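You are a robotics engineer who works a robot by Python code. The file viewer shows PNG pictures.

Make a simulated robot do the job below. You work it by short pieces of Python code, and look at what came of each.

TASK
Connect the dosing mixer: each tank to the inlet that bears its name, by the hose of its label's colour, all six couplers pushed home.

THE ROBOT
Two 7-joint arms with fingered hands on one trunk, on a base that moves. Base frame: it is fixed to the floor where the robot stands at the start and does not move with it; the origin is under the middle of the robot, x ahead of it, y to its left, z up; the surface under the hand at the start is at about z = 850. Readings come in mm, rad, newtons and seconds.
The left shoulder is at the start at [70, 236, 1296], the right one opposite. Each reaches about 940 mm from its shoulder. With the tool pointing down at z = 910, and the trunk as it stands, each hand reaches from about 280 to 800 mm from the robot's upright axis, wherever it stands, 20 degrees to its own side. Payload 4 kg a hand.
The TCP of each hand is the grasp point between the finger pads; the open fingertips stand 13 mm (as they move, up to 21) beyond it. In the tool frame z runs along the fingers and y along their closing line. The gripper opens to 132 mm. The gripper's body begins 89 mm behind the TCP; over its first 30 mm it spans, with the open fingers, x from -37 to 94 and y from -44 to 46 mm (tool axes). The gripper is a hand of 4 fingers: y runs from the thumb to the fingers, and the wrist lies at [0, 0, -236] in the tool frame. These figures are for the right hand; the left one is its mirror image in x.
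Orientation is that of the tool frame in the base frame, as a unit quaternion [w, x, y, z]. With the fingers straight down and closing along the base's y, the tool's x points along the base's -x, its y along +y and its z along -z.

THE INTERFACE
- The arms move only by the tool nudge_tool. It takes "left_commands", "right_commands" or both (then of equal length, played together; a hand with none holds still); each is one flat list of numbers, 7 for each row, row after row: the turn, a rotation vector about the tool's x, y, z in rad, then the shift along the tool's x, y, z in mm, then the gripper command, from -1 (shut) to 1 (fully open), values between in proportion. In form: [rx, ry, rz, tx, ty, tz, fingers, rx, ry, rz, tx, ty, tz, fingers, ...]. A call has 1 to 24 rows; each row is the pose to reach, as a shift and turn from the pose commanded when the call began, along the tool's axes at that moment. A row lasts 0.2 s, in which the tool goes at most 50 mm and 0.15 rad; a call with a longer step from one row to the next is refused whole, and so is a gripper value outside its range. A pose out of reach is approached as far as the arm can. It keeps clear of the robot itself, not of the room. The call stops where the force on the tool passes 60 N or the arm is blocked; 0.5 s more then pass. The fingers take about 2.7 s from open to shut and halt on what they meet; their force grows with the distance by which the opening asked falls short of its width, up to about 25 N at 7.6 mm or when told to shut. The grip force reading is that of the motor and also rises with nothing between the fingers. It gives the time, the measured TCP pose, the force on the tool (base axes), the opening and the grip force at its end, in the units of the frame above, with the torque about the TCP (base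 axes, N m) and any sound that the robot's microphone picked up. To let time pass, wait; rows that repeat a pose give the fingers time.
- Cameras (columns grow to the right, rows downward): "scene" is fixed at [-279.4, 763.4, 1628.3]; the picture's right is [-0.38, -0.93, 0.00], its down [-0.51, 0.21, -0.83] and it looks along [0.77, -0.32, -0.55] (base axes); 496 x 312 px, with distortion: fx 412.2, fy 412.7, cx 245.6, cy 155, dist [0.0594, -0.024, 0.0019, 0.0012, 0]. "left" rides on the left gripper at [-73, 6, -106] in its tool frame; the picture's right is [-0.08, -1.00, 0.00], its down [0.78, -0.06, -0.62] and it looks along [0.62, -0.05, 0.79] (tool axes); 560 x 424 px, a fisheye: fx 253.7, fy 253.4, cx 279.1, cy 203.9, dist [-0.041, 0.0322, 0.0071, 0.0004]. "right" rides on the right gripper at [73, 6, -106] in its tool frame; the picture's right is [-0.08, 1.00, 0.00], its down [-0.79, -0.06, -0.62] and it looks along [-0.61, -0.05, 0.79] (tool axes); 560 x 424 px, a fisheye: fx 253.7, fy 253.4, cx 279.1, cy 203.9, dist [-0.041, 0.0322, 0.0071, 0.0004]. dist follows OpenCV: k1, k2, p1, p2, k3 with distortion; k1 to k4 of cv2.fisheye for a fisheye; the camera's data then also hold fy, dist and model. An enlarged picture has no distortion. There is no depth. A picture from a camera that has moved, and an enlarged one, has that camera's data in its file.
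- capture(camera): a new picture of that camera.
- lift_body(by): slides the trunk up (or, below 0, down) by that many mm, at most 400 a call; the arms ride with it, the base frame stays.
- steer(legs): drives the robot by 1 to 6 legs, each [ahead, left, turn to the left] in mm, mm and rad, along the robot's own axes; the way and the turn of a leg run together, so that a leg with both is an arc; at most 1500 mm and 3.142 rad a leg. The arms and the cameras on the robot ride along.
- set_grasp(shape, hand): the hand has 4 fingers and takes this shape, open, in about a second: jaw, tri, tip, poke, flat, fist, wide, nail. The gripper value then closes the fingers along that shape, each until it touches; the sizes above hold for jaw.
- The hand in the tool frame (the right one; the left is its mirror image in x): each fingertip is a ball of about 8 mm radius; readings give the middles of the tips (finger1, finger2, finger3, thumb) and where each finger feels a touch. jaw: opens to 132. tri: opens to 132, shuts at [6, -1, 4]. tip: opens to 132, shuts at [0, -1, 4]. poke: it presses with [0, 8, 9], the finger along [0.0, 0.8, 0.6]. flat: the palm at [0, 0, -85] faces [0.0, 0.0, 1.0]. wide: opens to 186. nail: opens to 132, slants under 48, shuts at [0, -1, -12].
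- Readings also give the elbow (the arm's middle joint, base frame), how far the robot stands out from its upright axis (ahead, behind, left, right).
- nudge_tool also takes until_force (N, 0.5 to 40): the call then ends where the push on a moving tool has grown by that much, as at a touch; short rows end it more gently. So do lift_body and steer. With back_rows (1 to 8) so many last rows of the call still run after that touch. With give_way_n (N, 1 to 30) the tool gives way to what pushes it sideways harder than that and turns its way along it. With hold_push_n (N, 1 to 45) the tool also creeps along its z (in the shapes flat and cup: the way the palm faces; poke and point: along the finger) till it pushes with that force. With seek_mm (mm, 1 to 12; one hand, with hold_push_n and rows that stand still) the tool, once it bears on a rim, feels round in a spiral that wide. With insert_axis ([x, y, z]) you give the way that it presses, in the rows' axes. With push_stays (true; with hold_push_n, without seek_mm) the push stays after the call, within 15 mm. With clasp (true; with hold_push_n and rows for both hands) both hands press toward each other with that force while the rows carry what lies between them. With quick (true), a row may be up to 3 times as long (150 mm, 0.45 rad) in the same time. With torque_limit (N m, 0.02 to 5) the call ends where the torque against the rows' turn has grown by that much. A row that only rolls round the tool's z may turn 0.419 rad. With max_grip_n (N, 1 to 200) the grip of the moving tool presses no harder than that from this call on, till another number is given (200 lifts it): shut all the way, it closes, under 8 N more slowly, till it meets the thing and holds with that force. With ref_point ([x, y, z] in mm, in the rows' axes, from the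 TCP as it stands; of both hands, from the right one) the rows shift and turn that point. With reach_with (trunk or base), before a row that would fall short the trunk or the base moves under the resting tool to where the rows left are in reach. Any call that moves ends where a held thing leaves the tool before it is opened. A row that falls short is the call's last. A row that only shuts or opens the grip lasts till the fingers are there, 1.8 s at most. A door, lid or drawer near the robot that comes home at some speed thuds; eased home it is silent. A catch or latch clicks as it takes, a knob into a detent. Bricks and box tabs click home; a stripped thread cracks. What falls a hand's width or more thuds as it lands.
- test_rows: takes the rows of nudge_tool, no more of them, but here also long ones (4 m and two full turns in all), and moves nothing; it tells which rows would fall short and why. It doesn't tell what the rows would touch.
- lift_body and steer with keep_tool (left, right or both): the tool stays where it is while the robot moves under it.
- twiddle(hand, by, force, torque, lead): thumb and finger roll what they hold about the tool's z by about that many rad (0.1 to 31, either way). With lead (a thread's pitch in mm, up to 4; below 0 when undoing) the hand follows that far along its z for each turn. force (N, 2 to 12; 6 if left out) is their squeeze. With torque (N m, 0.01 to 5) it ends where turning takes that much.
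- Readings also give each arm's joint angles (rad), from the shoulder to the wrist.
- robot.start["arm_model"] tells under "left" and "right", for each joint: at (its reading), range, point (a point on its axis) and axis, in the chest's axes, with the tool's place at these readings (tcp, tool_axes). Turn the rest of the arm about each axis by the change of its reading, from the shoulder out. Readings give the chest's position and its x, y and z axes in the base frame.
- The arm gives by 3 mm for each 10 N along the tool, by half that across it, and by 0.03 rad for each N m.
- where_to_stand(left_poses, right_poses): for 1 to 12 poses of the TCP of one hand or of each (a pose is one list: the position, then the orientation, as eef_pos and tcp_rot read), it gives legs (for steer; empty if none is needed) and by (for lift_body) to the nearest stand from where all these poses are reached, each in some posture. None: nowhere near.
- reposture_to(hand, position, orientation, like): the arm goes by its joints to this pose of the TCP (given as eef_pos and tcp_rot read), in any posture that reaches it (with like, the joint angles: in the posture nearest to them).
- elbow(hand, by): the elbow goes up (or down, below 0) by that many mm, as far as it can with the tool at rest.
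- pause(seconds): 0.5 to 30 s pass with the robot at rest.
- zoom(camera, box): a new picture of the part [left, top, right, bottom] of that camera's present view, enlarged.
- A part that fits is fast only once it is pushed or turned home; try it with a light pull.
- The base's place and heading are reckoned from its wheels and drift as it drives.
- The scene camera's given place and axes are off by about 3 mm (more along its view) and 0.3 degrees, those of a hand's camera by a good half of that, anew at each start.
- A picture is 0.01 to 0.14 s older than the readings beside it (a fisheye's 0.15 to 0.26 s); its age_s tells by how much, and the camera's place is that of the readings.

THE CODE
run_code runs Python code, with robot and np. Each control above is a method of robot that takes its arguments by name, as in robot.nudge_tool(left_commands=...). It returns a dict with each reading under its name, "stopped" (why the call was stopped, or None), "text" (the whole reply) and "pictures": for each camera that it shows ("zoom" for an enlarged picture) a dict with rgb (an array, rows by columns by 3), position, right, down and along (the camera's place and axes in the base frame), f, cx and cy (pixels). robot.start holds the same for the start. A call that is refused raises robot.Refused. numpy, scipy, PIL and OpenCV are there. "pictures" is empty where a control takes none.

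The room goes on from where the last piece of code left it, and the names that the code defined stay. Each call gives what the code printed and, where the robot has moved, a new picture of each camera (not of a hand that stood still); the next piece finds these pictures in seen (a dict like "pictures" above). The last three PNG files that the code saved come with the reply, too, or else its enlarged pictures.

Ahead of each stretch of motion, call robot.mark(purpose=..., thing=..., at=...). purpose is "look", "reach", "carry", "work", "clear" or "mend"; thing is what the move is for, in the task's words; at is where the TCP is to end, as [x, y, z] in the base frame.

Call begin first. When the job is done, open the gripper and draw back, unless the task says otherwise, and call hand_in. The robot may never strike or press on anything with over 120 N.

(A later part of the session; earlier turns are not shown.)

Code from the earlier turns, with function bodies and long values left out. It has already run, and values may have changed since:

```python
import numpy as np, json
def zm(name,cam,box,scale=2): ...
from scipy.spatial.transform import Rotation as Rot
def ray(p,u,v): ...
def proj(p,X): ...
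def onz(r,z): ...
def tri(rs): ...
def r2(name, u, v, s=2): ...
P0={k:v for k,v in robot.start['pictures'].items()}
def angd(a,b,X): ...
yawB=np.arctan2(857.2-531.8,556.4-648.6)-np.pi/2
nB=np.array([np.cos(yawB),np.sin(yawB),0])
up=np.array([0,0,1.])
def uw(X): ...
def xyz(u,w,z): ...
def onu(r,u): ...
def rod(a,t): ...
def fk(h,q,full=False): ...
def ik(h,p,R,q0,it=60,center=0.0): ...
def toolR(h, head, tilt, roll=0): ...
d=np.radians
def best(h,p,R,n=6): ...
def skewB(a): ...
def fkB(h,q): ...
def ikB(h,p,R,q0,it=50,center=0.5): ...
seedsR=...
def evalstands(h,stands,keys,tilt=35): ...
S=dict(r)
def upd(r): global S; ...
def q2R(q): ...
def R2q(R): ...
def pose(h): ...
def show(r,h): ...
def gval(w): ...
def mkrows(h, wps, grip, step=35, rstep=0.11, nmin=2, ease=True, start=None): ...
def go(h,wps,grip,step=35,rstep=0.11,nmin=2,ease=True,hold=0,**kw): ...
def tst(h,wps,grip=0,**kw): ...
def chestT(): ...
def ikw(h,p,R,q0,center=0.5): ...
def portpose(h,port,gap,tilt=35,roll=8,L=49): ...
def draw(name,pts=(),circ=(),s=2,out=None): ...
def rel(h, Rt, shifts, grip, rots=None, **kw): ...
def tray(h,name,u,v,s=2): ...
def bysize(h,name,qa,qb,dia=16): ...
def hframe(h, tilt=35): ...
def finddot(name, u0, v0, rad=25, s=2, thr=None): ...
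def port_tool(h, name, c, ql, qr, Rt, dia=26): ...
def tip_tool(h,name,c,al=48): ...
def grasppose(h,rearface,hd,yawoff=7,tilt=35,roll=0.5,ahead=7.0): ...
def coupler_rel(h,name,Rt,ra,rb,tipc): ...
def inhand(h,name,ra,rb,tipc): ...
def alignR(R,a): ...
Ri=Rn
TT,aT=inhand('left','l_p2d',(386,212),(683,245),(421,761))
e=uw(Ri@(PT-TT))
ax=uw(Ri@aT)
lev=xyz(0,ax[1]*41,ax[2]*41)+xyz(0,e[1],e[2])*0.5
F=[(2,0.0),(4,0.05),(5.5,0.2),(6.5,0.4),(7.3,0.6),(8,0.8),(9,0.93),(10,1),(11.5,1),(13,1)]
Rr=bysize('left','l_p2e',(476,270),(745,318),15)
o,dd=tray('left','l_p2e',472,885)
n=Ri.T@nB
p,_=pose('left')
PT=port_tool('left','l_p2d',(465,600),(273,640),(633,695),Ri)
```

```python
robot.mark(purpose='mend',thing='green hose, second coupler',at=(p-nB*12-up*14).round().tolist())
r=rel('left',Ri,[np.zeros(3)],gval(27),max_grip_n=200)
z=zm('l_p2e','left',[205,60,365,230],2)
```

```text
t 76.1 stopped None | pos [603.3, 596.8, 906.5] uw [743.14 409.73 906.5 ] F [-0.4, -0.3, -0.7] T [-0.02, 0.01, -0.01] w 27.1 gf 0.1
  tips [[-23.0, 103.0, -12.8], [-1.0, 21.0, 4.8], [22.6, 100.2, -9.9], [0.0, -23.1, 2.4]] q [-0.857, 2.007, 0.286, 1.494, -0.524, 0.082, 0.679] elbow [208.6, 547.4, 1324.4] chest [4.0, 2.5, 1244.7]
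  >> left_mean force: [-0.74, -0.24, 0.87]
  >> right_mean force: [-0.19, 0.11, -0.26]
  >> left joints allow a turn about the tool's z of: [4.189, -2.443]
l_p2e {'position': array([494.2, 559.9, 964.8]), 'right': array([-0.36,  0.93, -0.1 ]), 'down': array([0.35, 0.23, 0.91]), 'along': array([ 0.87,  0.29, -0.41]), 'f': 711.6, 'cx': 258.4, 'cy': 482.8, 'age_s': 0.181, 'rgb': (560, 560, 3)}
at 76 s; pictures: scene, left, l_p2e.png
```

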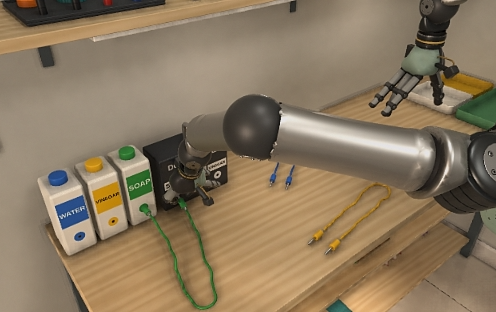

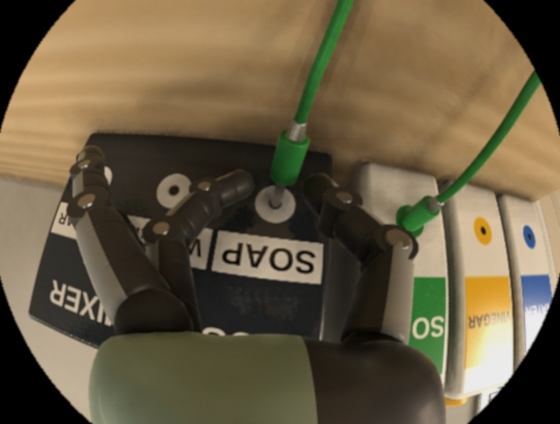

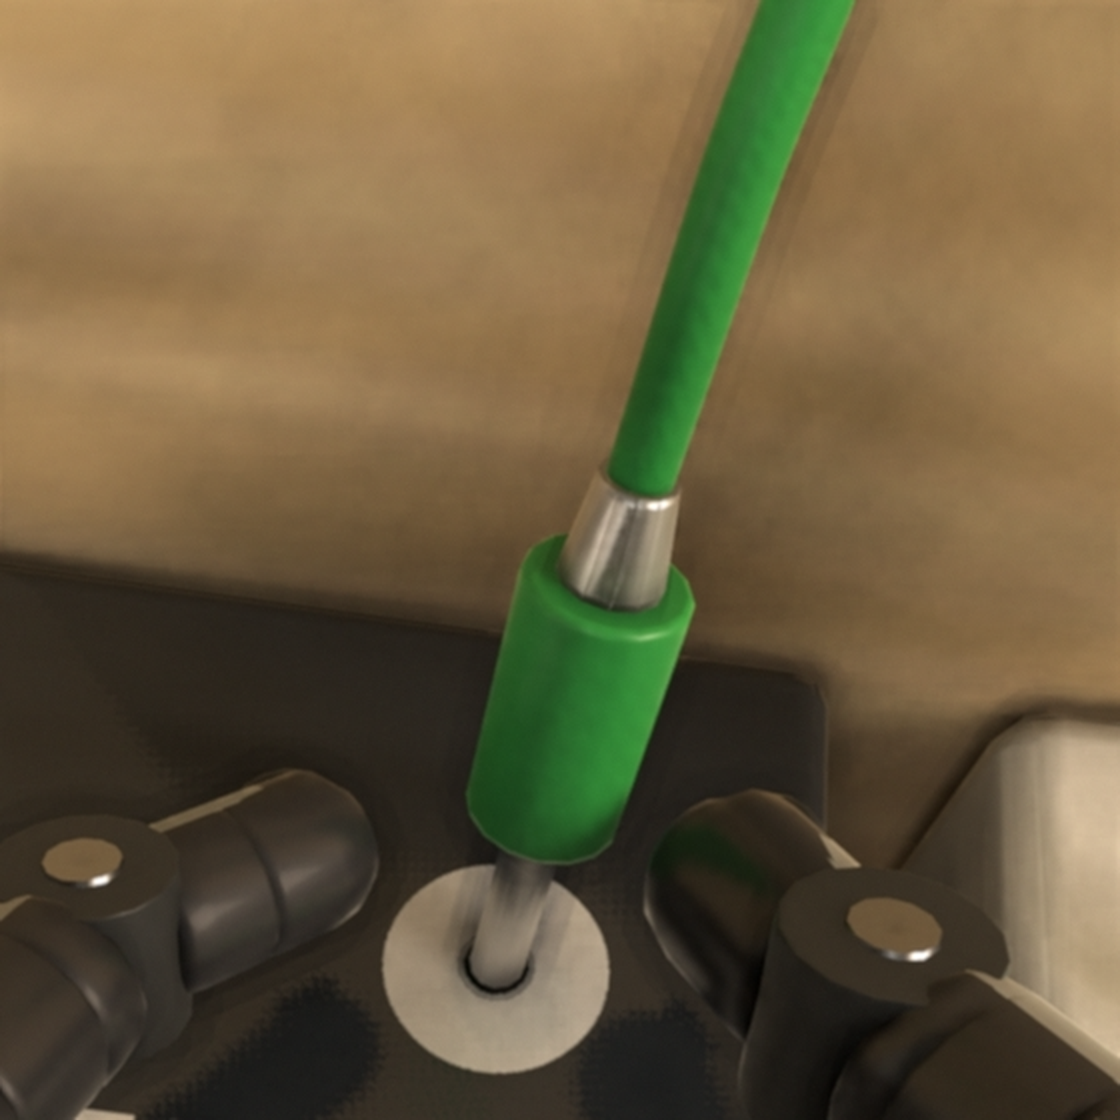

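```python
Rr=bysize('left','l_p2e',(519,568),(694,603),15)
PT=port_tool('left','l_p2e',(497,966),(383,964),(610,968),Ri)
v=Ri@(PT-Rr);print(uw(Ri@Rr),uw(Ri@PT),np.linalg.norm(v));av=v/np.linalg.norm(v);print(uw(av))
Rfin=toolR('left',yawB-d(7),d(37),d(4))
axr=np.cross(nB,av);Q=Rot.from_rotvec(axr/np.linalg.norm(axr)*np.arccos(av@nB)).as_matrix()
Rn=Q@Rfin;rv=Rot.from_matrix(Rn@Ri.T).as_rotvec()
sh=Ri@Rr+av*7-up*0.5-Rn@np.array([0,-0.3,4.0]);print(uw(sh),np.degrees(rv))
f=[0.08,0.25,0.45,0.65,0.85,0.96,1]
rows=[];
for x in f: rows+=list(Ri.T@rv*x)+list(Ri.T@sh*x)+[gval(31)]
print(robot.test_rows(left_commands=[float(x) for x in rows])['text'])
r=rel('left',Ri,[sh*x for x in f],gval(31),rots=[rv*x for x in f]);Ri=Rn
z=zm('l_p2f','left',[235,160,325,250],2)
```

```text
[-18.11   3.35 -19.59] [34.53 -0.4  -6.94] 54.26145444034036
[ 0.97 -0.07  0.23]
[-14.38   3.28 -15.89] [  6.16 -21.61 -11.7 ]
every row is in reach
left fingertips at the last pose, as now bent (base frame): [[573.0, 491.0, 884.0], [595.0, 575.0, 888.0], [604.0, 497.0, 917.0], [591.0, 618.0, 888.0]]
t 78.1 stopped None | pos [590.4, 595.1, 891.3] uw [730.27 411.61 891.3 ] F [0.7, 0.9, -0.3] T [0.0, -0.01, 0.01] w 30.6 gf 0.1
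  tips [[-22.8, 103.8, -12.7], [-0.5, 23.4, 5.3], [23.1, 100.0, -9.7], [-0.5, -25.1, 3.9]] q [-0.661, 1.597, 0.122, 1.651, -0.147, -0.117, 0.103] elbow [101.8, 582.0, 1237.1] chest [3.5, 2.7, 1244.7]
  >> left joints allow a turn about the tool's z of: [4.014, -2.793]
l_p2f {'position': array([462.6, 581.3, 900.5]), 'right': array([-0.12,  0.99, -0.09]), 'down': array([0.01, 0.09, 1.  ]), 'along': array([ 0.99,  0.12, -0.03]), 'f': 1537.8, 'cx': 274.0, 'cy': 272.8, 'age_s': 0.159, 'rgb': (560, 560, 3)}
at 78 s; pictures: scene, left, l_p2f.png
```

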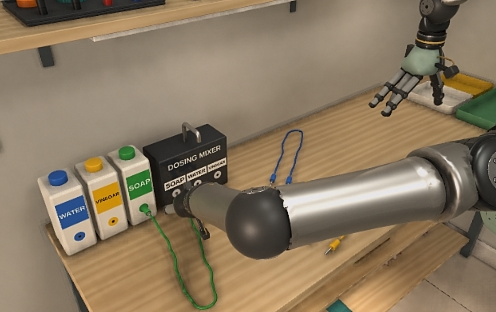

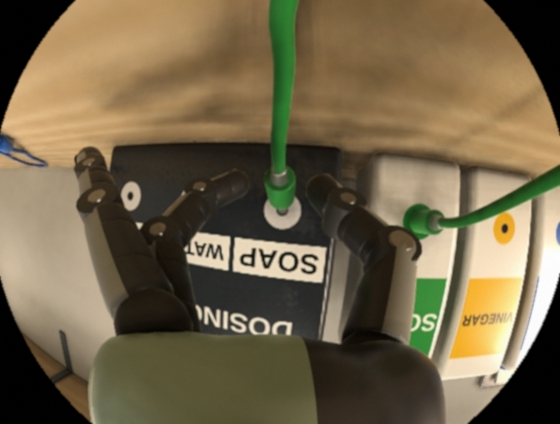

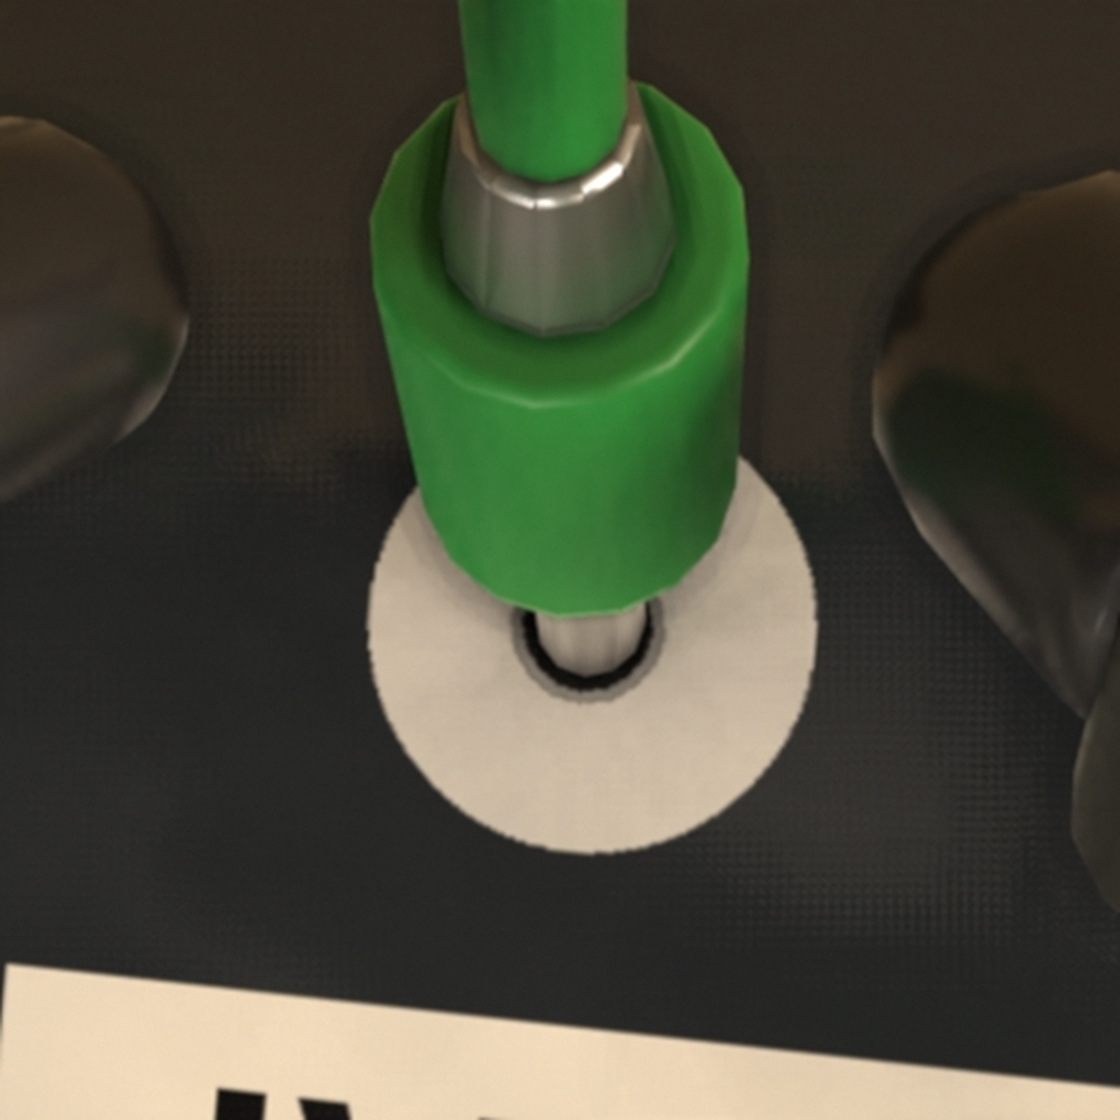

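```python
TT,aT=inhand('left','l_p2f',(370,232),(749,252),(591,625))
s=-Ri@aT*2.5
r=rel('left',Ri,[s,s,s],[gval(31),-1,-1])
z=zm('l_p2f','left',[235,160,325,250],2)
```

```text
rear [-7.46  0.62 -2.47] tip [44.97 -4.69 -1.43] yaw(y) -5.8 pitch 1.1
t 80.2 stopped None | pos [588.1, 594.3, 890.5] uw [727.84 411.47 890.5 ] F [0.5, 0.2, 0.6] T [0.02, 0.02, 0.09] w 12.5 gf 25.0
  tips [[-23.1, 86.8, -0.7], [0.5, 12.2, 5.2], [23.2, 88.8, -1.3], [-0.6, -14.5, 2.3]] q [-0.637, 1.562, 0.131, 1.658, -0.18, -0.126, 0.072] elbow [92.4, 582.7, 1225.4] chest [2.8, 3.6, 1246.2]
  >> left_mean force: [0.33, 0.88, -0.18]
  >> left_touch: [-, [-1.4, 6.1, 4.0], -, [1.6, -9.2, 1.9]]
  >> right_mean force: [-0.17, -0.08, 0.07]
  >> left joints allow a turn about the tool's z of: [4.014, -6.283]
l_p2f {'position': array([460.7, 580.9, 900.8]), 'right': array([-0.12,  0.99, -0.09]), 'down': array([0.02, 0.09, 1.  ]), 'along': array([ 0.99,  0.12, -0.03]), 'f': 1537.8, 'cx': 274.0, 'cy': 272.8, 'age_s': 0.171, 'rgb': (560, 560, 3)}
at 80 s; pictures: scene, left, l_p2f.png
```

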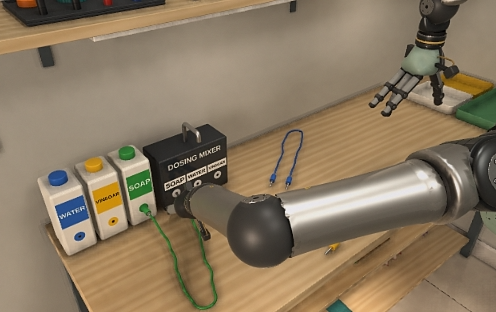

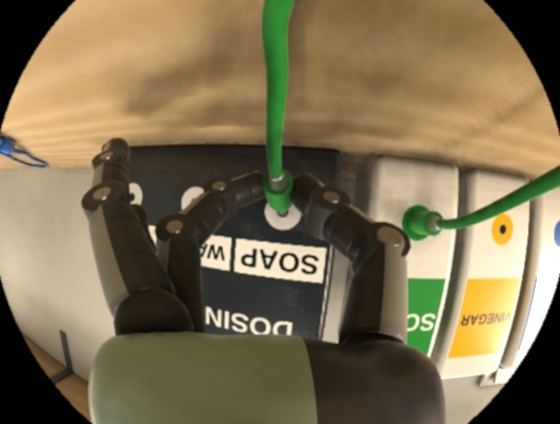

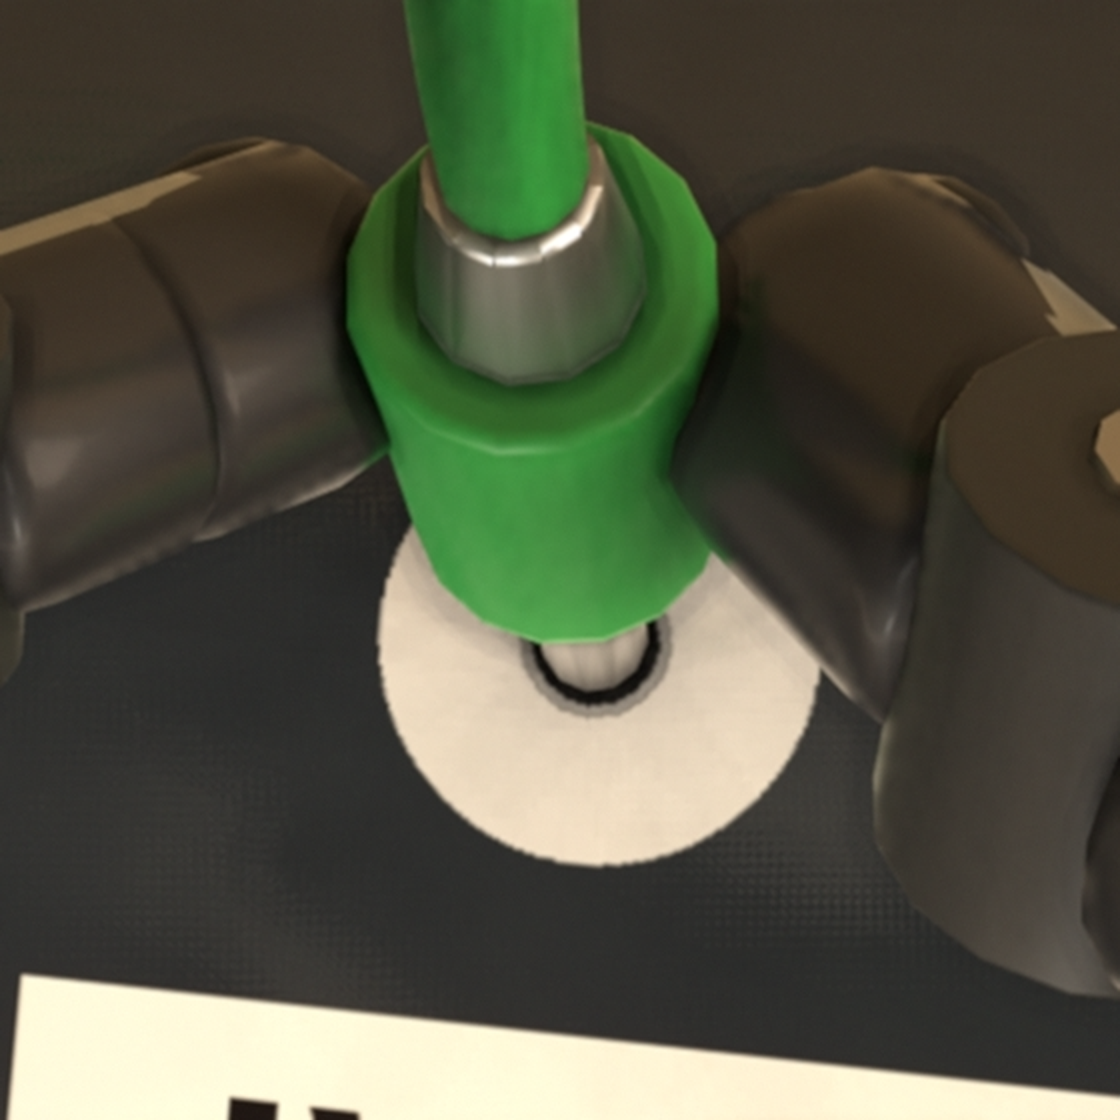

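```python
TT,aT=inhand('left','l_p2f',(347,286),(718,290),(597,641))
PT=port_tool('left','l_p2f',(597,643),(377,640),(820,648),Ri);print(uw(Ri@(PT-TT)),uw(Ri@aT))
Rn=alignR(Ri,aT);rv=Rot.from_matrix(Rn@Ri.T).as_rotvec()
robot.mark(purpose='work',thing='green hose, second coupler into the SOAP inlet',at=(pose('left')[0]+nB*25+up*11).round().tolist())
piv=Ri@TT;SH=[];RV=[]
for x,s in [(0.1,0.2),(0.3,0.4),(0.55,0.6),(0.8,0.9),(0.95,1.3),(1,2),(1,4),(1,6.5),(1,9),(1,12),(1,15),(1,17)]:
    SH.append(piv-Rot.from_rotvec(rv*x).apply(piv)+nB*s);RV.append(rv*x)
print(uw(SH[5]))
r=rel('left',Ri,SH,-1,rots=RV,until_force=15);Ri=Rn
z=zm('l_p2f','left',[235,160,325,250],2)
```

```text
rear [-4.27  1.47 -1.71] tip [48.   -5.27 -1.35] yaw(y) -7.3 pitch 0.4
[ 4.02 -0.55  0.11] [ 0.96 -0.06  0.26]
[ 0.55 -2.92 12.82]
t 83.0 stopped None | pos [600.1, 596.2, 902.9] uw [739.9  410.02 902.9 ] F [-4.4, -1.3, -1.3] T [-0.03, 0.02, 0.0] w 12.4 gf 24.6
  tips [[-22.8, 78.4, 4.7], [0.5, 12.2, 5.2], [23.1, 87.9, -0.9], [-0.6, -14.5, 2.3]] q [-0.791, 1.878, 0.234, 1.541, -0.394, 0.054, 0.454] elbow [172.1, 565.3, 1304.8] chest [2.6, 1.6, 1246.1]
  >> left_touch: [-, [0.3, 7.0, 3.6], -, [1.2, -7.2, 3.1]]
  >> left joints allow a turn about the tool's z of: [4.189, -2.618]
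l_p2f {'position': array([481.3, 576.1, 948.4]), 'right': array([-0.21,  0.97, -0.12]), 'down': array([0.27, 0.17, 0.95]), 'along': array([ 0.94,  0.16, -0.29]), 'f': 1537.8, 'cx': 274.0, 'cy': 272.8, 'age_s': 0.163, 'rgb': (560, 560, 3)}
at 83 s; pictures: scene, left, l_p2f.png
```

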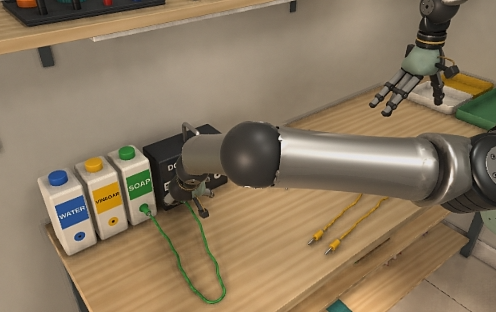

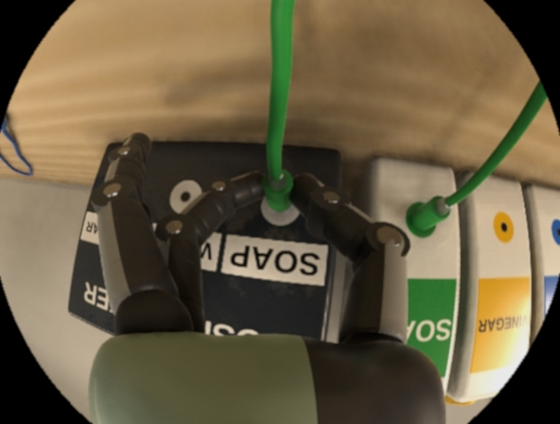

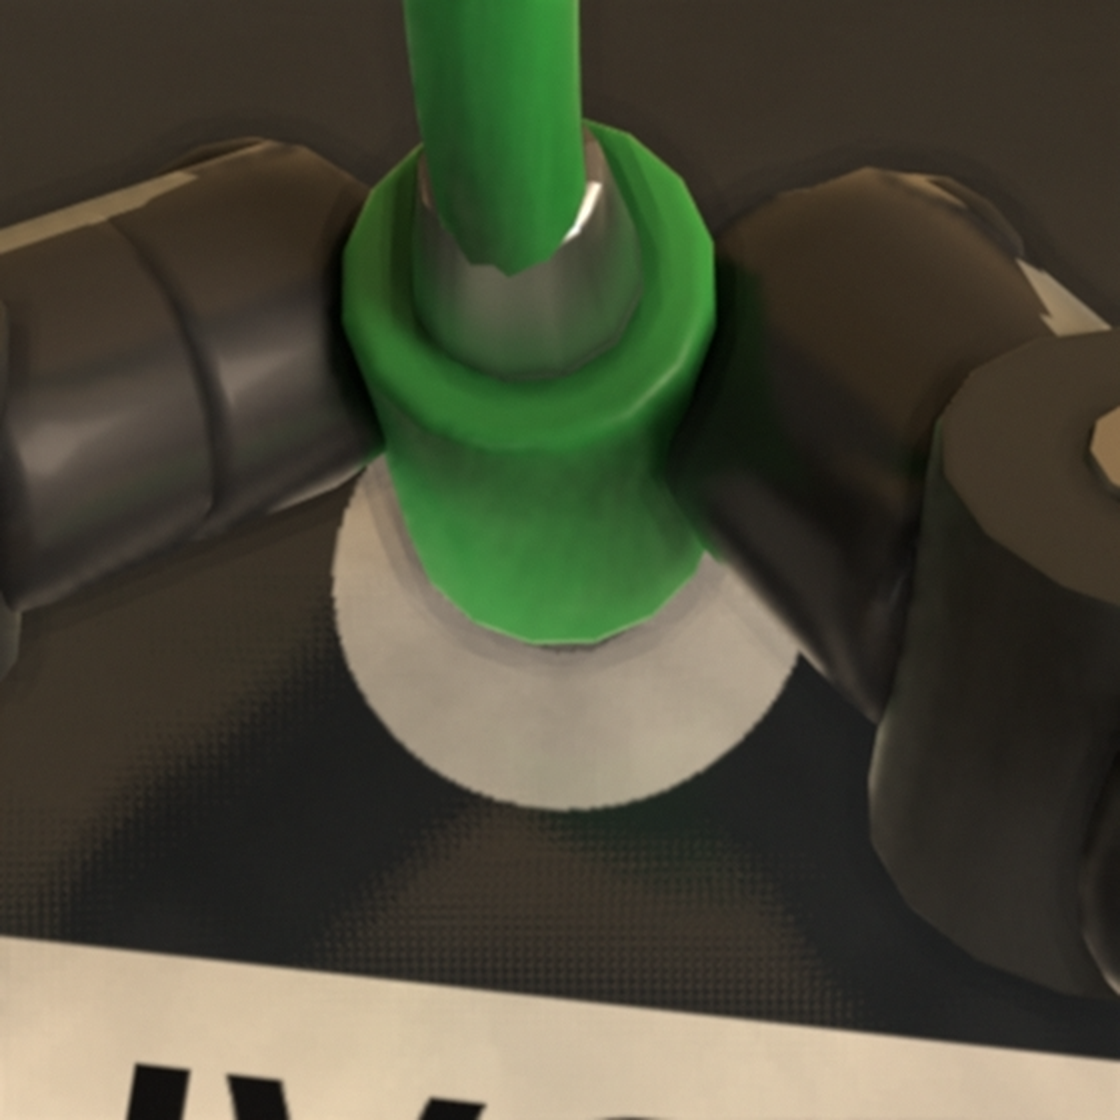

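```python
r=rel('left',Ri,[nB*s+up*min(0.5,s*0.05) for s in (3,6.5,10,13,15.5,18,20,22,24,26)],-1,until_force=18)
z=zm('l_p2f','left',[235,160,325,250],2)
```

```text
t 85.5 stopped stopped in row 10 (left hand): the force on the tool changed by as much as was asked; the commanded pose now lies on the row's line, as far along as the tool got | pos [612.8, 599.8, 900.9] uw [753.1  410.03 900.9 ] F [-8.1, -0.4, 3.0] T [0.03, 0.03, 0.03] w 12.6 gf 24.5
  tips [[-22.8, 78.4, 4.7], [0.5, 12.2, 5.2], [23.1, 87.9, -0.9], [0.5, -14.2, 1.5]] q [-0.869, 1.936, 0.269, 1.478, -0.368, 0.103, 0.494] elbow [192.7, 559.2, 1306.9] chest [2.1, 1.3, 1246.2]
  >> left_touch: [-, [-0.3, 7.9, 4.1], -, [1.3, -8.2, 3.3]]
  >> left joints allow a turn about the tool's z of: [4.189, -2.618]
  >> heard: snap
  >> stopped in row 10 (left hand): the force on the tool changed by as much as was asked; the commanded pose now lies on the row's line, as far along as the tool got
l_p2f {'position': array([494.1, 579.4, 948.4]), 'right': array([-0.21,  0.97, -0.12]), 'down': array([0.28, 0.18, 0.94]), 'along': array([ 0.94,  0.16, -0.31]), 'f': 1537.8, 'cx': 274.0, 'cy': 272.8, 'age_s': 0.157, 'rgb': (560, 560, 3)}
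at 85 s; pictures: scene, left, l_p2f.png
```

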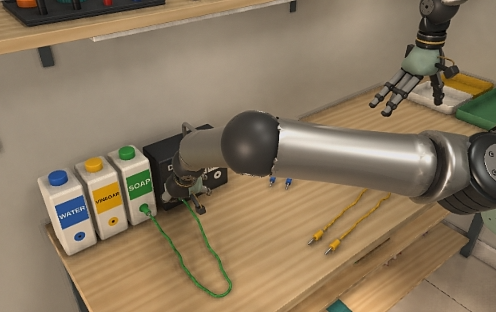

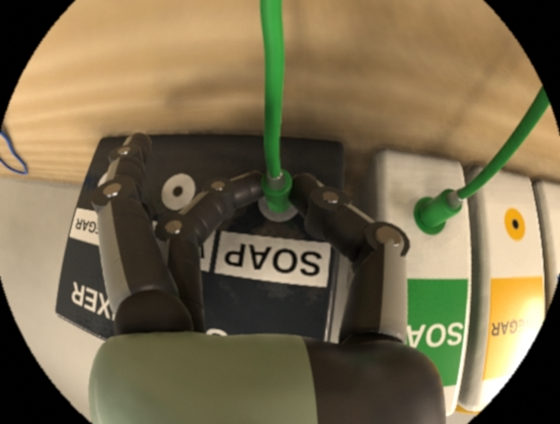

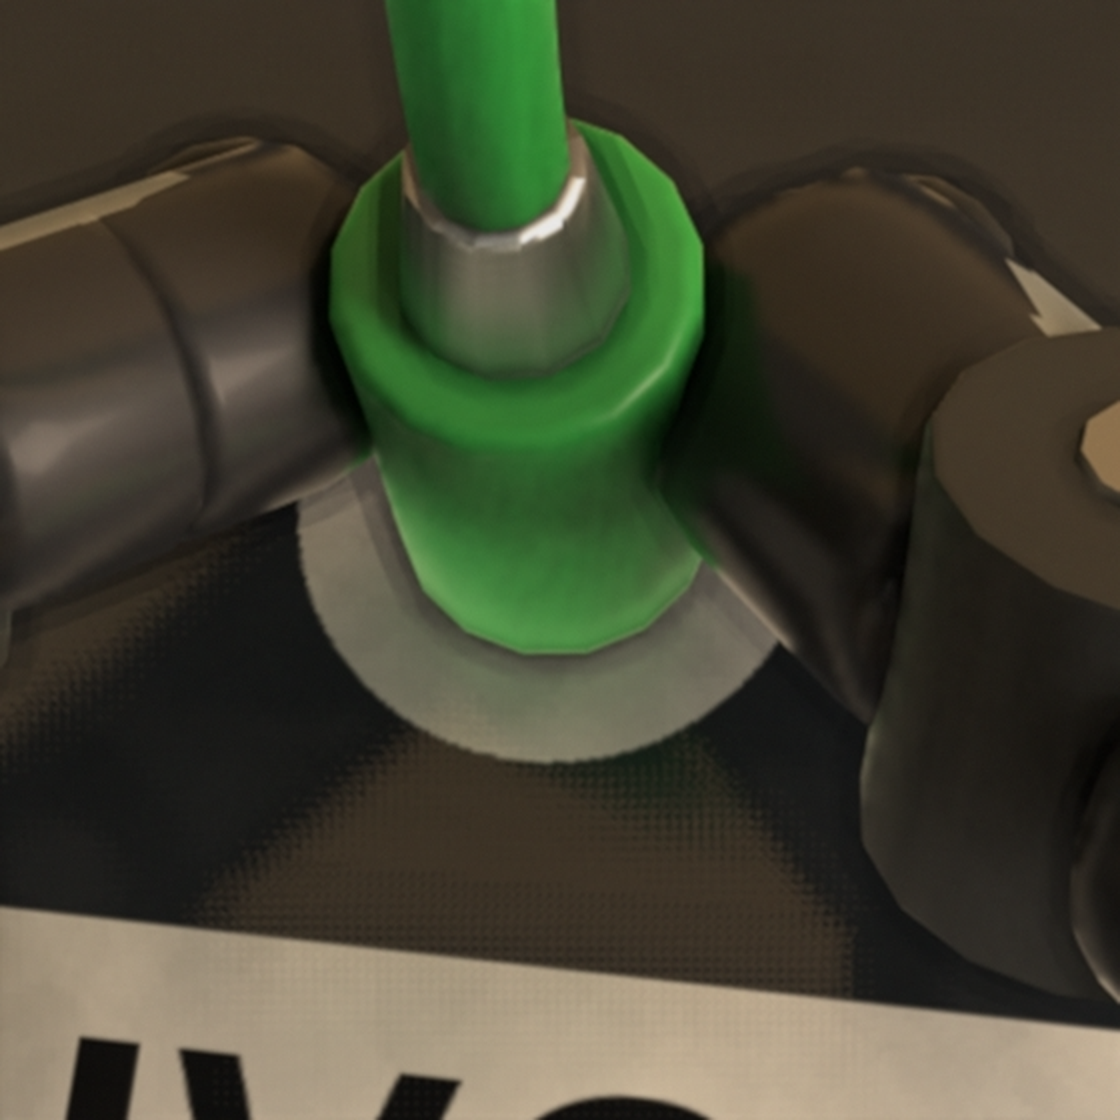

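```python
r=rel('left',Ri,[-nB*s for s in (3,6,8.5,8.5)],-1)
z=zm('l_p2f','left',[235,160,325,250],2)
T2={'b1':(694,114,866,127,35,0),'b2':(654,85,866,127,35,0),'y2':(441,184,866,99,35,0),'y1':(392,176,866,99,35,0),
   'Tb':(755,680,903,7,37,4),'Ty':(755,595,903,7,37,4),'Mw':(755,340,903,7,37,24),'Mv':(755,270,903,7,37,4)}
def evalst2(stands):
    ps=[];Rs=[];qs=[]
    for (ub,wb,hb,zc) in stands:
        Rb=rod(up,d(hb))
        for k,(u,w,z,hd_,ti,ro) in T2.items():
            p=Rb.T@np.array([u-ub,w-wb,z-zc])-[3.6,3,0];R=Rb.T@toolR('right',d(hd_),d(ti),d(ro))
            for s in seedsR: ps.append(p);Rs.append(R);qs.append(s)
    q,e,mg=ikB('right',np.array(ps),np.array(Rs),np.array(qs))
    sc=np.where(e<2,mg,-np.minimum(e/100,9)).reshape(len(stands),len(T2),-1)
    return sc.max(2),q.reshape(len(stands),len(T2),-1,7)[np.arange(len(stands))[:,None],np.arange(len(T2))[None],sc.argmax(2)]
st=[(10,wb,hb,z) for z in (1246,1296,1340) for hb in (30,37,44) for wb in (240,280,320)]
sc,q=evalst2(st);print(list(T2))
for s,x in zip(st,sc):print(s,x,round(x.min(),2))
i=sc.min(1).argmax();print(st[i]);print(q[i])
```

```text
t 86.3 stopped None | pos [611.9, 598.2, 902.7] uw [751.8  408.73 902.7 ] F [6.4, 3.4, 0.3] T [0.02, -0.01, 0.06] w 12.1 gf 25.2
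  tips [[-22.8, 78.4, 4.7], [0.5, 12.2, 5.2], [23.1, 87.9, -0.9], [0.2, -14.1, 2.8]] q [-0.841, 1.918, 0.257, 1.501, -0.375, 0.082, 0.482] elbow [185.4, 560.0, 1306.3] chest [5.3, 3.4, 1245.6]
  >> left_touch: [-, [-0.3, 8.2, 4.8], -, [1.3, -8.0, 3.4]]
  >> left joints allow a turn about the tool's z of: [4.189, -2.618]
l_p2f {'position': array([493.7, 579.8, 947.2]), 'right': array([-0.21,  0.97, -0.12]), 'down': array([0.27, 0.18, 0.95]), 'along': array([ 0.94,  0.16, -0.3 ]), 'f': 1537.8, 'cx': 274.0, 'cy': 272.8, 'age_s': 0.171, 'rgb': (560, 560, 3)}
['b1', 'b2', 'y2', 'y1', 'Tb', 'Ty', 'Mw', 'Mv']
(10, 240, 30, 1246) [ 0.34  0.28  0.18  0.05 -0.36  0.4   0.77  0.51] -0.36
(10, 280, 30, 1246) [0.24 0.24 0.2  0.07 0.18 0.53 0.74 0.51] 0.07
(10, 320, 30, 1246) [0.13 0.22 0.23 0.11 0.38 0.46 0.71 0.51] 0.11
(10, 240, 37, 1246) [0.28 0.21 0.13 0.02 0.24 0.53 0.7  0.49] 0.02
(10, 280, 37, 1246) [0.24 0.15 0.16 0.05 0.45 0.52 0.65 0.48] 0.05
(10, 320, 37, 1246) [0.17 0.1  0.2  0.11 0.55 0.56 0.61 0.54] 0.1
(10, 240, 44, 1246) [0.18 0.15 0.11 0.   0.52 0.57 0.61 0.47] 0.0
(10, 280, 44, 1246) [0.13 0.08 0.14 0.04 0.54 0.57 0.56 0.51] 0.04
(10, 320, 44, 1246) [0.1  0.69 0.21 0.13 0.56 0.53 0.54 0.51] 0.1
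(10, 240, 30, 1296) [ 0.39  0.36  0.28  0.16 -0.52  0.37  0.86  0.59] -0.52
(10, 280, 30, 1296) [ 0.3   0.33  0.29  0.18 -0.1   0.52  0.81  0.61] -0.1
(10, 320, 30, 1296) [0.19 0.32 0.32 0.21 0.35 0.6  0.77 0.66] 0.19
(10, 240, 37, 1296) [ 0.41  0.34  0.23  0.13 -0.12  0.59  0.76  0.58] -0.12
(10, 280, 37, 1296) [0.35 0.29 0.26 0.16 0.42 0.58 0.72 0.64] 0.16
(10, 320, 37, 1296) [0.28 0.26 0.3  0.2  0.57 0.57 0.68 0.65] 0.2
(10, 240, 44, 1296) [0.33 0.32 0.21 0.11 0.49 0.56 0.67 0.61] 0.11
(10, 280, 44, 1296) [0.3  0.26 0.24 0.15 0.65 0.61 0.63 0.6 ] 0.15
(10, 320, 44, 1296) [0.29 0.45 0.29 0.2  0.57 0.63 0.61 0.57] 0.2
(10, 240, 30, 1340) [ 0.39  0.42  0.38  0.27 -0.68  0.31  0.94  0.69] -0.68
(10, 280, 30, 1340) [ 0.31  0.41  0.39  0.28 -0.29  0.49  0.89  0.75] -0.29
(10, 320, 30, 1340) [0.21 0.39 0.42 0.32 0.27 0.63 0.85 0.8 ] 0.21
(10, 240, 37, 1340) [ 0.45  0.48  0.33  0.23 -0.3   0.56  0.84  0.72] -0.3
(10, 280, 37, 1340) [0.44 0.43 0.36 0.26 0.34 0.7  0.79 0.75] 0.26
(10, 320, 37, 1340) [0.33 0.4  0.39 0.3  0.54 0.66 0.76 0.72] 0.3
(10, 240, 44, 1340) [0.46 0.46 0.31 0.22 0.38 0.71 0.75 0.72] 0.22
(10, 280, 44, 1340) [0.45 0.43 0.34 0.26 0.61 0.63 0.72 0.67] 0.26
(10, 320, 44, 1340) [0.46 0.39 0.39 0.31 0.72 0.64 0.69 0.65] 0.31
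(10, 320, 44, 1340)
[[ 1.22  1.25 -2.11  0.75 -1.01  1.1  -1.86]
 [ 1.04  1.42 -1.82  0.94 -1.07  0.95 -1.92]
 [ 0.13  1.85 -1.53  2.13  0.19  0.21 -0.91]
 [ 0.    1.84 -1.57  2.2   0.34  0.15 -1.  ]
 [ 1.03  0.35 -1.06  0.9  -0.75 -1.    0.53]
 [ 0.49  0.24 -0.36  1.34  0.36 -1.27 -0.97]
 [ 0.57  1.45 -1.19  1.82 -0.22 -0.46  0.78]
 [ 0.6   1.49 -1.16  1.87 -0.53 -0.67  0.74]]
at 86 s; pictures: scene, l_p2f.png
```

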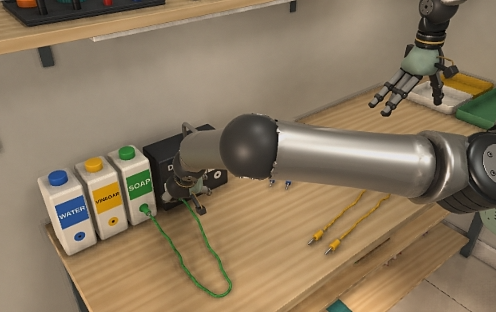

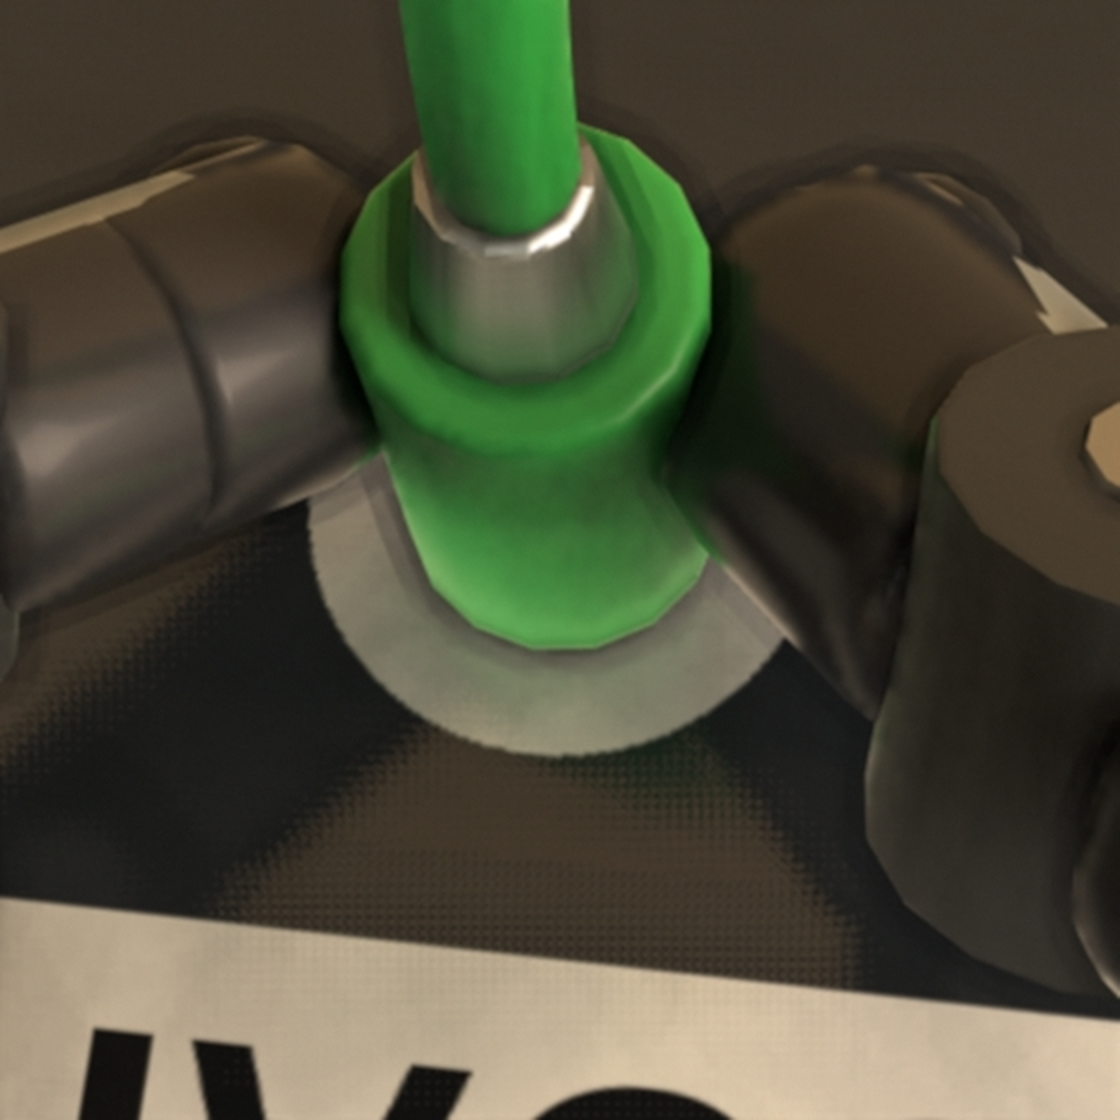

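```python
park=np.array([360,440,1050.]);Rp=toolR('left',d(0),d(25),d(0))
p,R=pose('left')
wps=[(p+up*30-nB*12,Ri),(p+up*85-nB*90,Ri),(park,Rp)]
t=tst('left',wps)
if 'every row is in reach' in t['text']:
    robot.mark(purpose='clear',thing='green hose, second coupler',at=park.tolist())
    r=rel('left',Ri,[nB*3.5,nB*3.5],[-1,gval(27)])
    p,R=pose('left')
    wps=[(p+up*30-nB*12,Ri),(p+up*85-nB*90,Ri),(park,Rp)]
    r=go('left',wps,gval(40))
    print(S['stands out'])
    z=zm('s_all2','scene',[90,150,400,312],2)
```

```text
13 rows: every row is in reach
left fingertips at the last pose, as now bent (base frame): [[337.0, 363.0, 1036.0], [358.0, 428.0, 1045.0], [377.0, 352.0, 1059.0], [358.0, 454.0, 1046.0]]
t 88.0 stopped None | pos [612.6, 599.0, 901.4] uw [752.69 409.31 901.4 ] F [0.4, -0.2, 0.0] T [-0.01, -0.03, 0.02] w 26.1 gf 0.2
  tips [[-23.5, 101.3, -10.5], [0.3, 21.8, 6.4], [23.0, 98.0, -8.0], [0.4, -23.7, 4.0]] q [-0.855, 1.925, 0.262, 1.494, -0.372, 0.091, 0.487] elbow [185.9, 557.4, 1305.3] chest [4.4, 5.4, 1245.3]
  >> left joints allow a turn about the tool's z of: [4.189, -2.618]
t 92.2 stopped None | pos [357.8, 440.8, 1049.7] uw [ 464.42  326.56 1049.7 ] F [0.0, 0.9, 0.1] T [0.0, -0.02, -0.01] w 37.9 gf 0.0
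  tips [[-23.4, 102.7, -12.3], [0.4, 28.5, 6.3], [22.9, 102.0, -11.7], [-0.5, -28.5, 3.9]] q [0.71, 2.218, -0.698, 2.515, -0.873, 0.11, 0.663] elbow [-38.8, 523.7, 1408.7] chest [2.0, 2.5, 1244.6]
  >> left joints allow a turn about the tool's z of: [3.665, -2.269]
[456.0, 288.0, 609.0, 305.0]
s_all2 {'position': array([-279.4,  763.4, 1628.3]), 'right': array([-0.38, -0.93,  0.  ]), 'down': array([-0.51,  0.21, -0.83]), 'along': array([ 0.77, -0.32, -0.55]), 'f': 664.7, 'cx': 249.2, 'cy': 59.9, 'age_s': 0.065, 'rgb': (312, 496, 3)}
at 92 s; pictures: scene, left, s_all2.png
```

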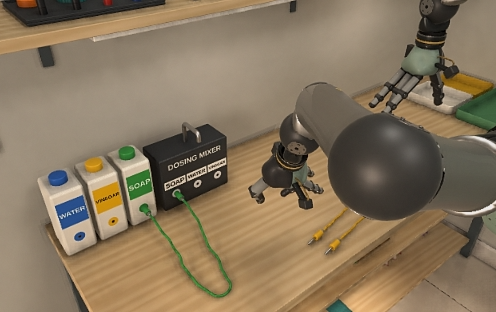

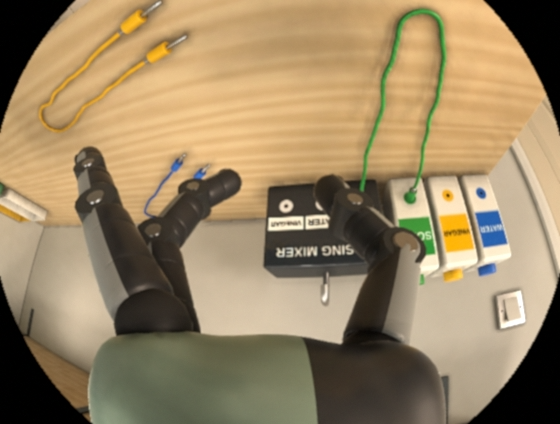

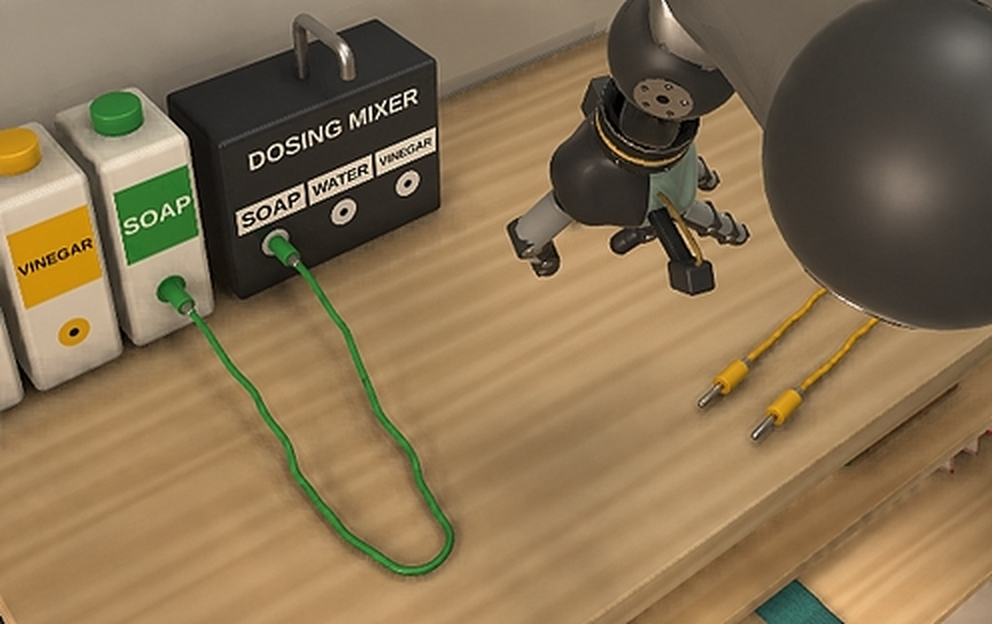

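```python
for q in [(250,268),(120,290),(95,235),(60,175),(60,150),(455,240),(470,150)]: print(q,onz(ray(P0['left'],*q),0).round())
x,y,th=S['robot x, y, heading'];tgt=xyz(-5,310,0);dv=rod(up,-th)@(tgt-np.array([x,y,0]));turn=yawB+d(42)-th
print(dv,turn)
```

```text
(250, 268) [-1450.   490.     0.]
(120, 290) [-2265.  2245.     0.]
(95, 235) [-1222.  2116.     0.]
(60, 175) [-504. 2234.    0.]
(60, 150) [-259. 2108.    0.]
(455, 240) [-1008. -1553.     0.]
(470, 150) [  -44. -1136.     0.]
[-91.33 300.95   0.  ] 1.0151447877709614
at 92 s; pictures: none, as the robot has not moved
```

```python
ry2=onz(r2('r_coup',474,561),858.5);ty2=onz(r2('r_coup',706,430),858.5)
ry1=onz(r2('r_coup',440,383),858.5);ty1=onz(r2('r_coup',690,230),858.5);print(ry2,ty2,ry1,ty1)
robot.mark(purpose='reach',thing='yellow hose, first coupler',at=((ry2*3+ty2)/4+up*8).round().tolist())
r=robot.steer(legs=[[float(dv[0]),float(dv[1]),0.0],[0.0,0.0,float(turn)]]);show(r,'right');print(r['robot x, y, heading'])
r=robot.lift_body(by=100);show(r,'right')
```

```text
[385.18 274.03 858.5 ] [357.26 333.86 858.5 ] [340.07 252.13 858.5 ] [311.88 312.38 858.5 ]
t 97.1 stopped None | pos [79.0, 670.4, 1169.8] uw [ 258.77  623.47 1169.8 ] F [1.2, 0.5, -0.3] T [-0.04, 0.0, 0.02] w 132.1 gf 0.0
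  tips [[22.9, 102.8, -13.2], [0.3, 73.8, 4.7], [-23.0, 102.5, -13.5], [-0.1, -75.8, 4.0]] q [2.29, 0.106, -1.639, 1.747, -1.445, 0.705, 1.66] elbow [286.4, 460.8, 1474.2] chest [-90.9, 299.4, 1245.6]
[-90.0, 295.6, 1.032]
t 98.9 stopped None | pos [78.6, 671.4, 1268.9] uw [ 258.65  624.54 1268.9 ] F [-0.6, 0.3, 0.6] T [0.02, -0.01, 0.01] w 132.1 gf 0.0
  tips [[22.9, 102.8, -13.2], [0.3, 73.8, 4.7], [-23.0, 102.5, -13.5], [-0.1, -75.8, 4.0]] q [2.29, 0.106, -1.639, 1.745, -1.447, 0.707, 1.658] elbow [287.7, 458.5, 1573.1] chest [-89.7, 300.0, 1343.7]
at 99 s; pictures: scene, right, left
```

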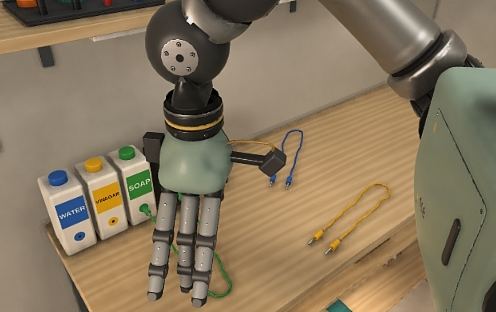

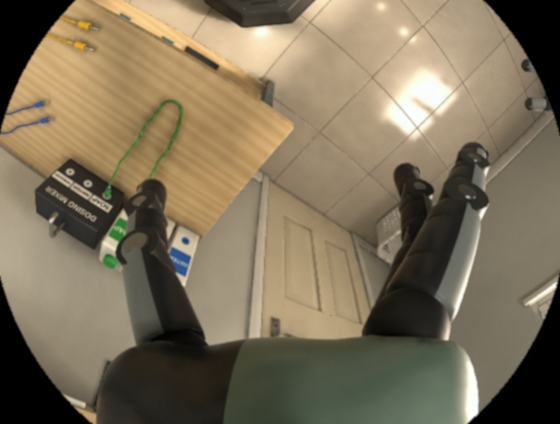

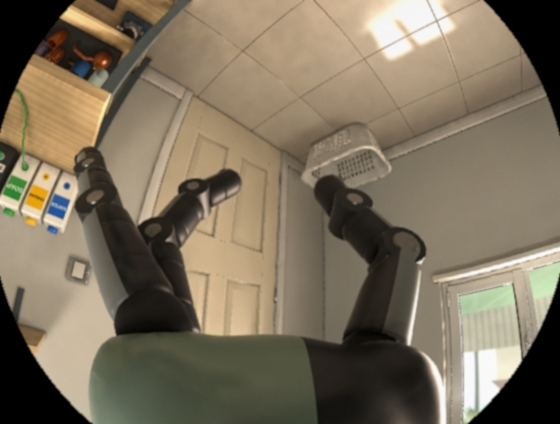

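```python
zm('r_y','right',[55,10,110,62],2);zm('r_m','right',[55,155,125,215],2);zm('r_t','right',[160,220,210,270],2)
```

```text
r_y {'position': array([  36.1,  611.6, 1374.2]), 'right': array([-0.82,  0.58, -0.  ]), 'down': array([0.45, 0.65, 0.62]), 'along': array([ 0.36,  0.5 , -0.79]), 'f': 409.2, 'cx': 877.3, 'cy': 877.3, 'age_s': 0.197, 'rgb': (560, 560, 3)}
r_m {'position': array([  36.1,  611.6, 1374.2]), 'right': array([-0.82,  0.58, -0.  ]), 'down': array([0.45, 0.65, 0.62]), 'along': array([ 0.36,  0.5 , -0.79]), 'f': 1010.2, 'cx': 1272.1, 'cy': 387.9, 'age_s': 0.197, 'rgb': (560, 560, 3)}
r_t {'position': array([  36.1,  611.6, 1374.2]), 'right': array([-0.82,  0.58, -0.  ]), 'down': array([0.45, 0.65, 0.62]), 'along': array([ 0.36,  0.5 , -0.79]), 'f': 2089.0, 'cx': 1123.0, 'cy': -93.7, 'age_s': 0.197, 'rgb': (560, 560, 3)}
at 99 s; pictures: r_y.png, r_m.png, r_t.png
```

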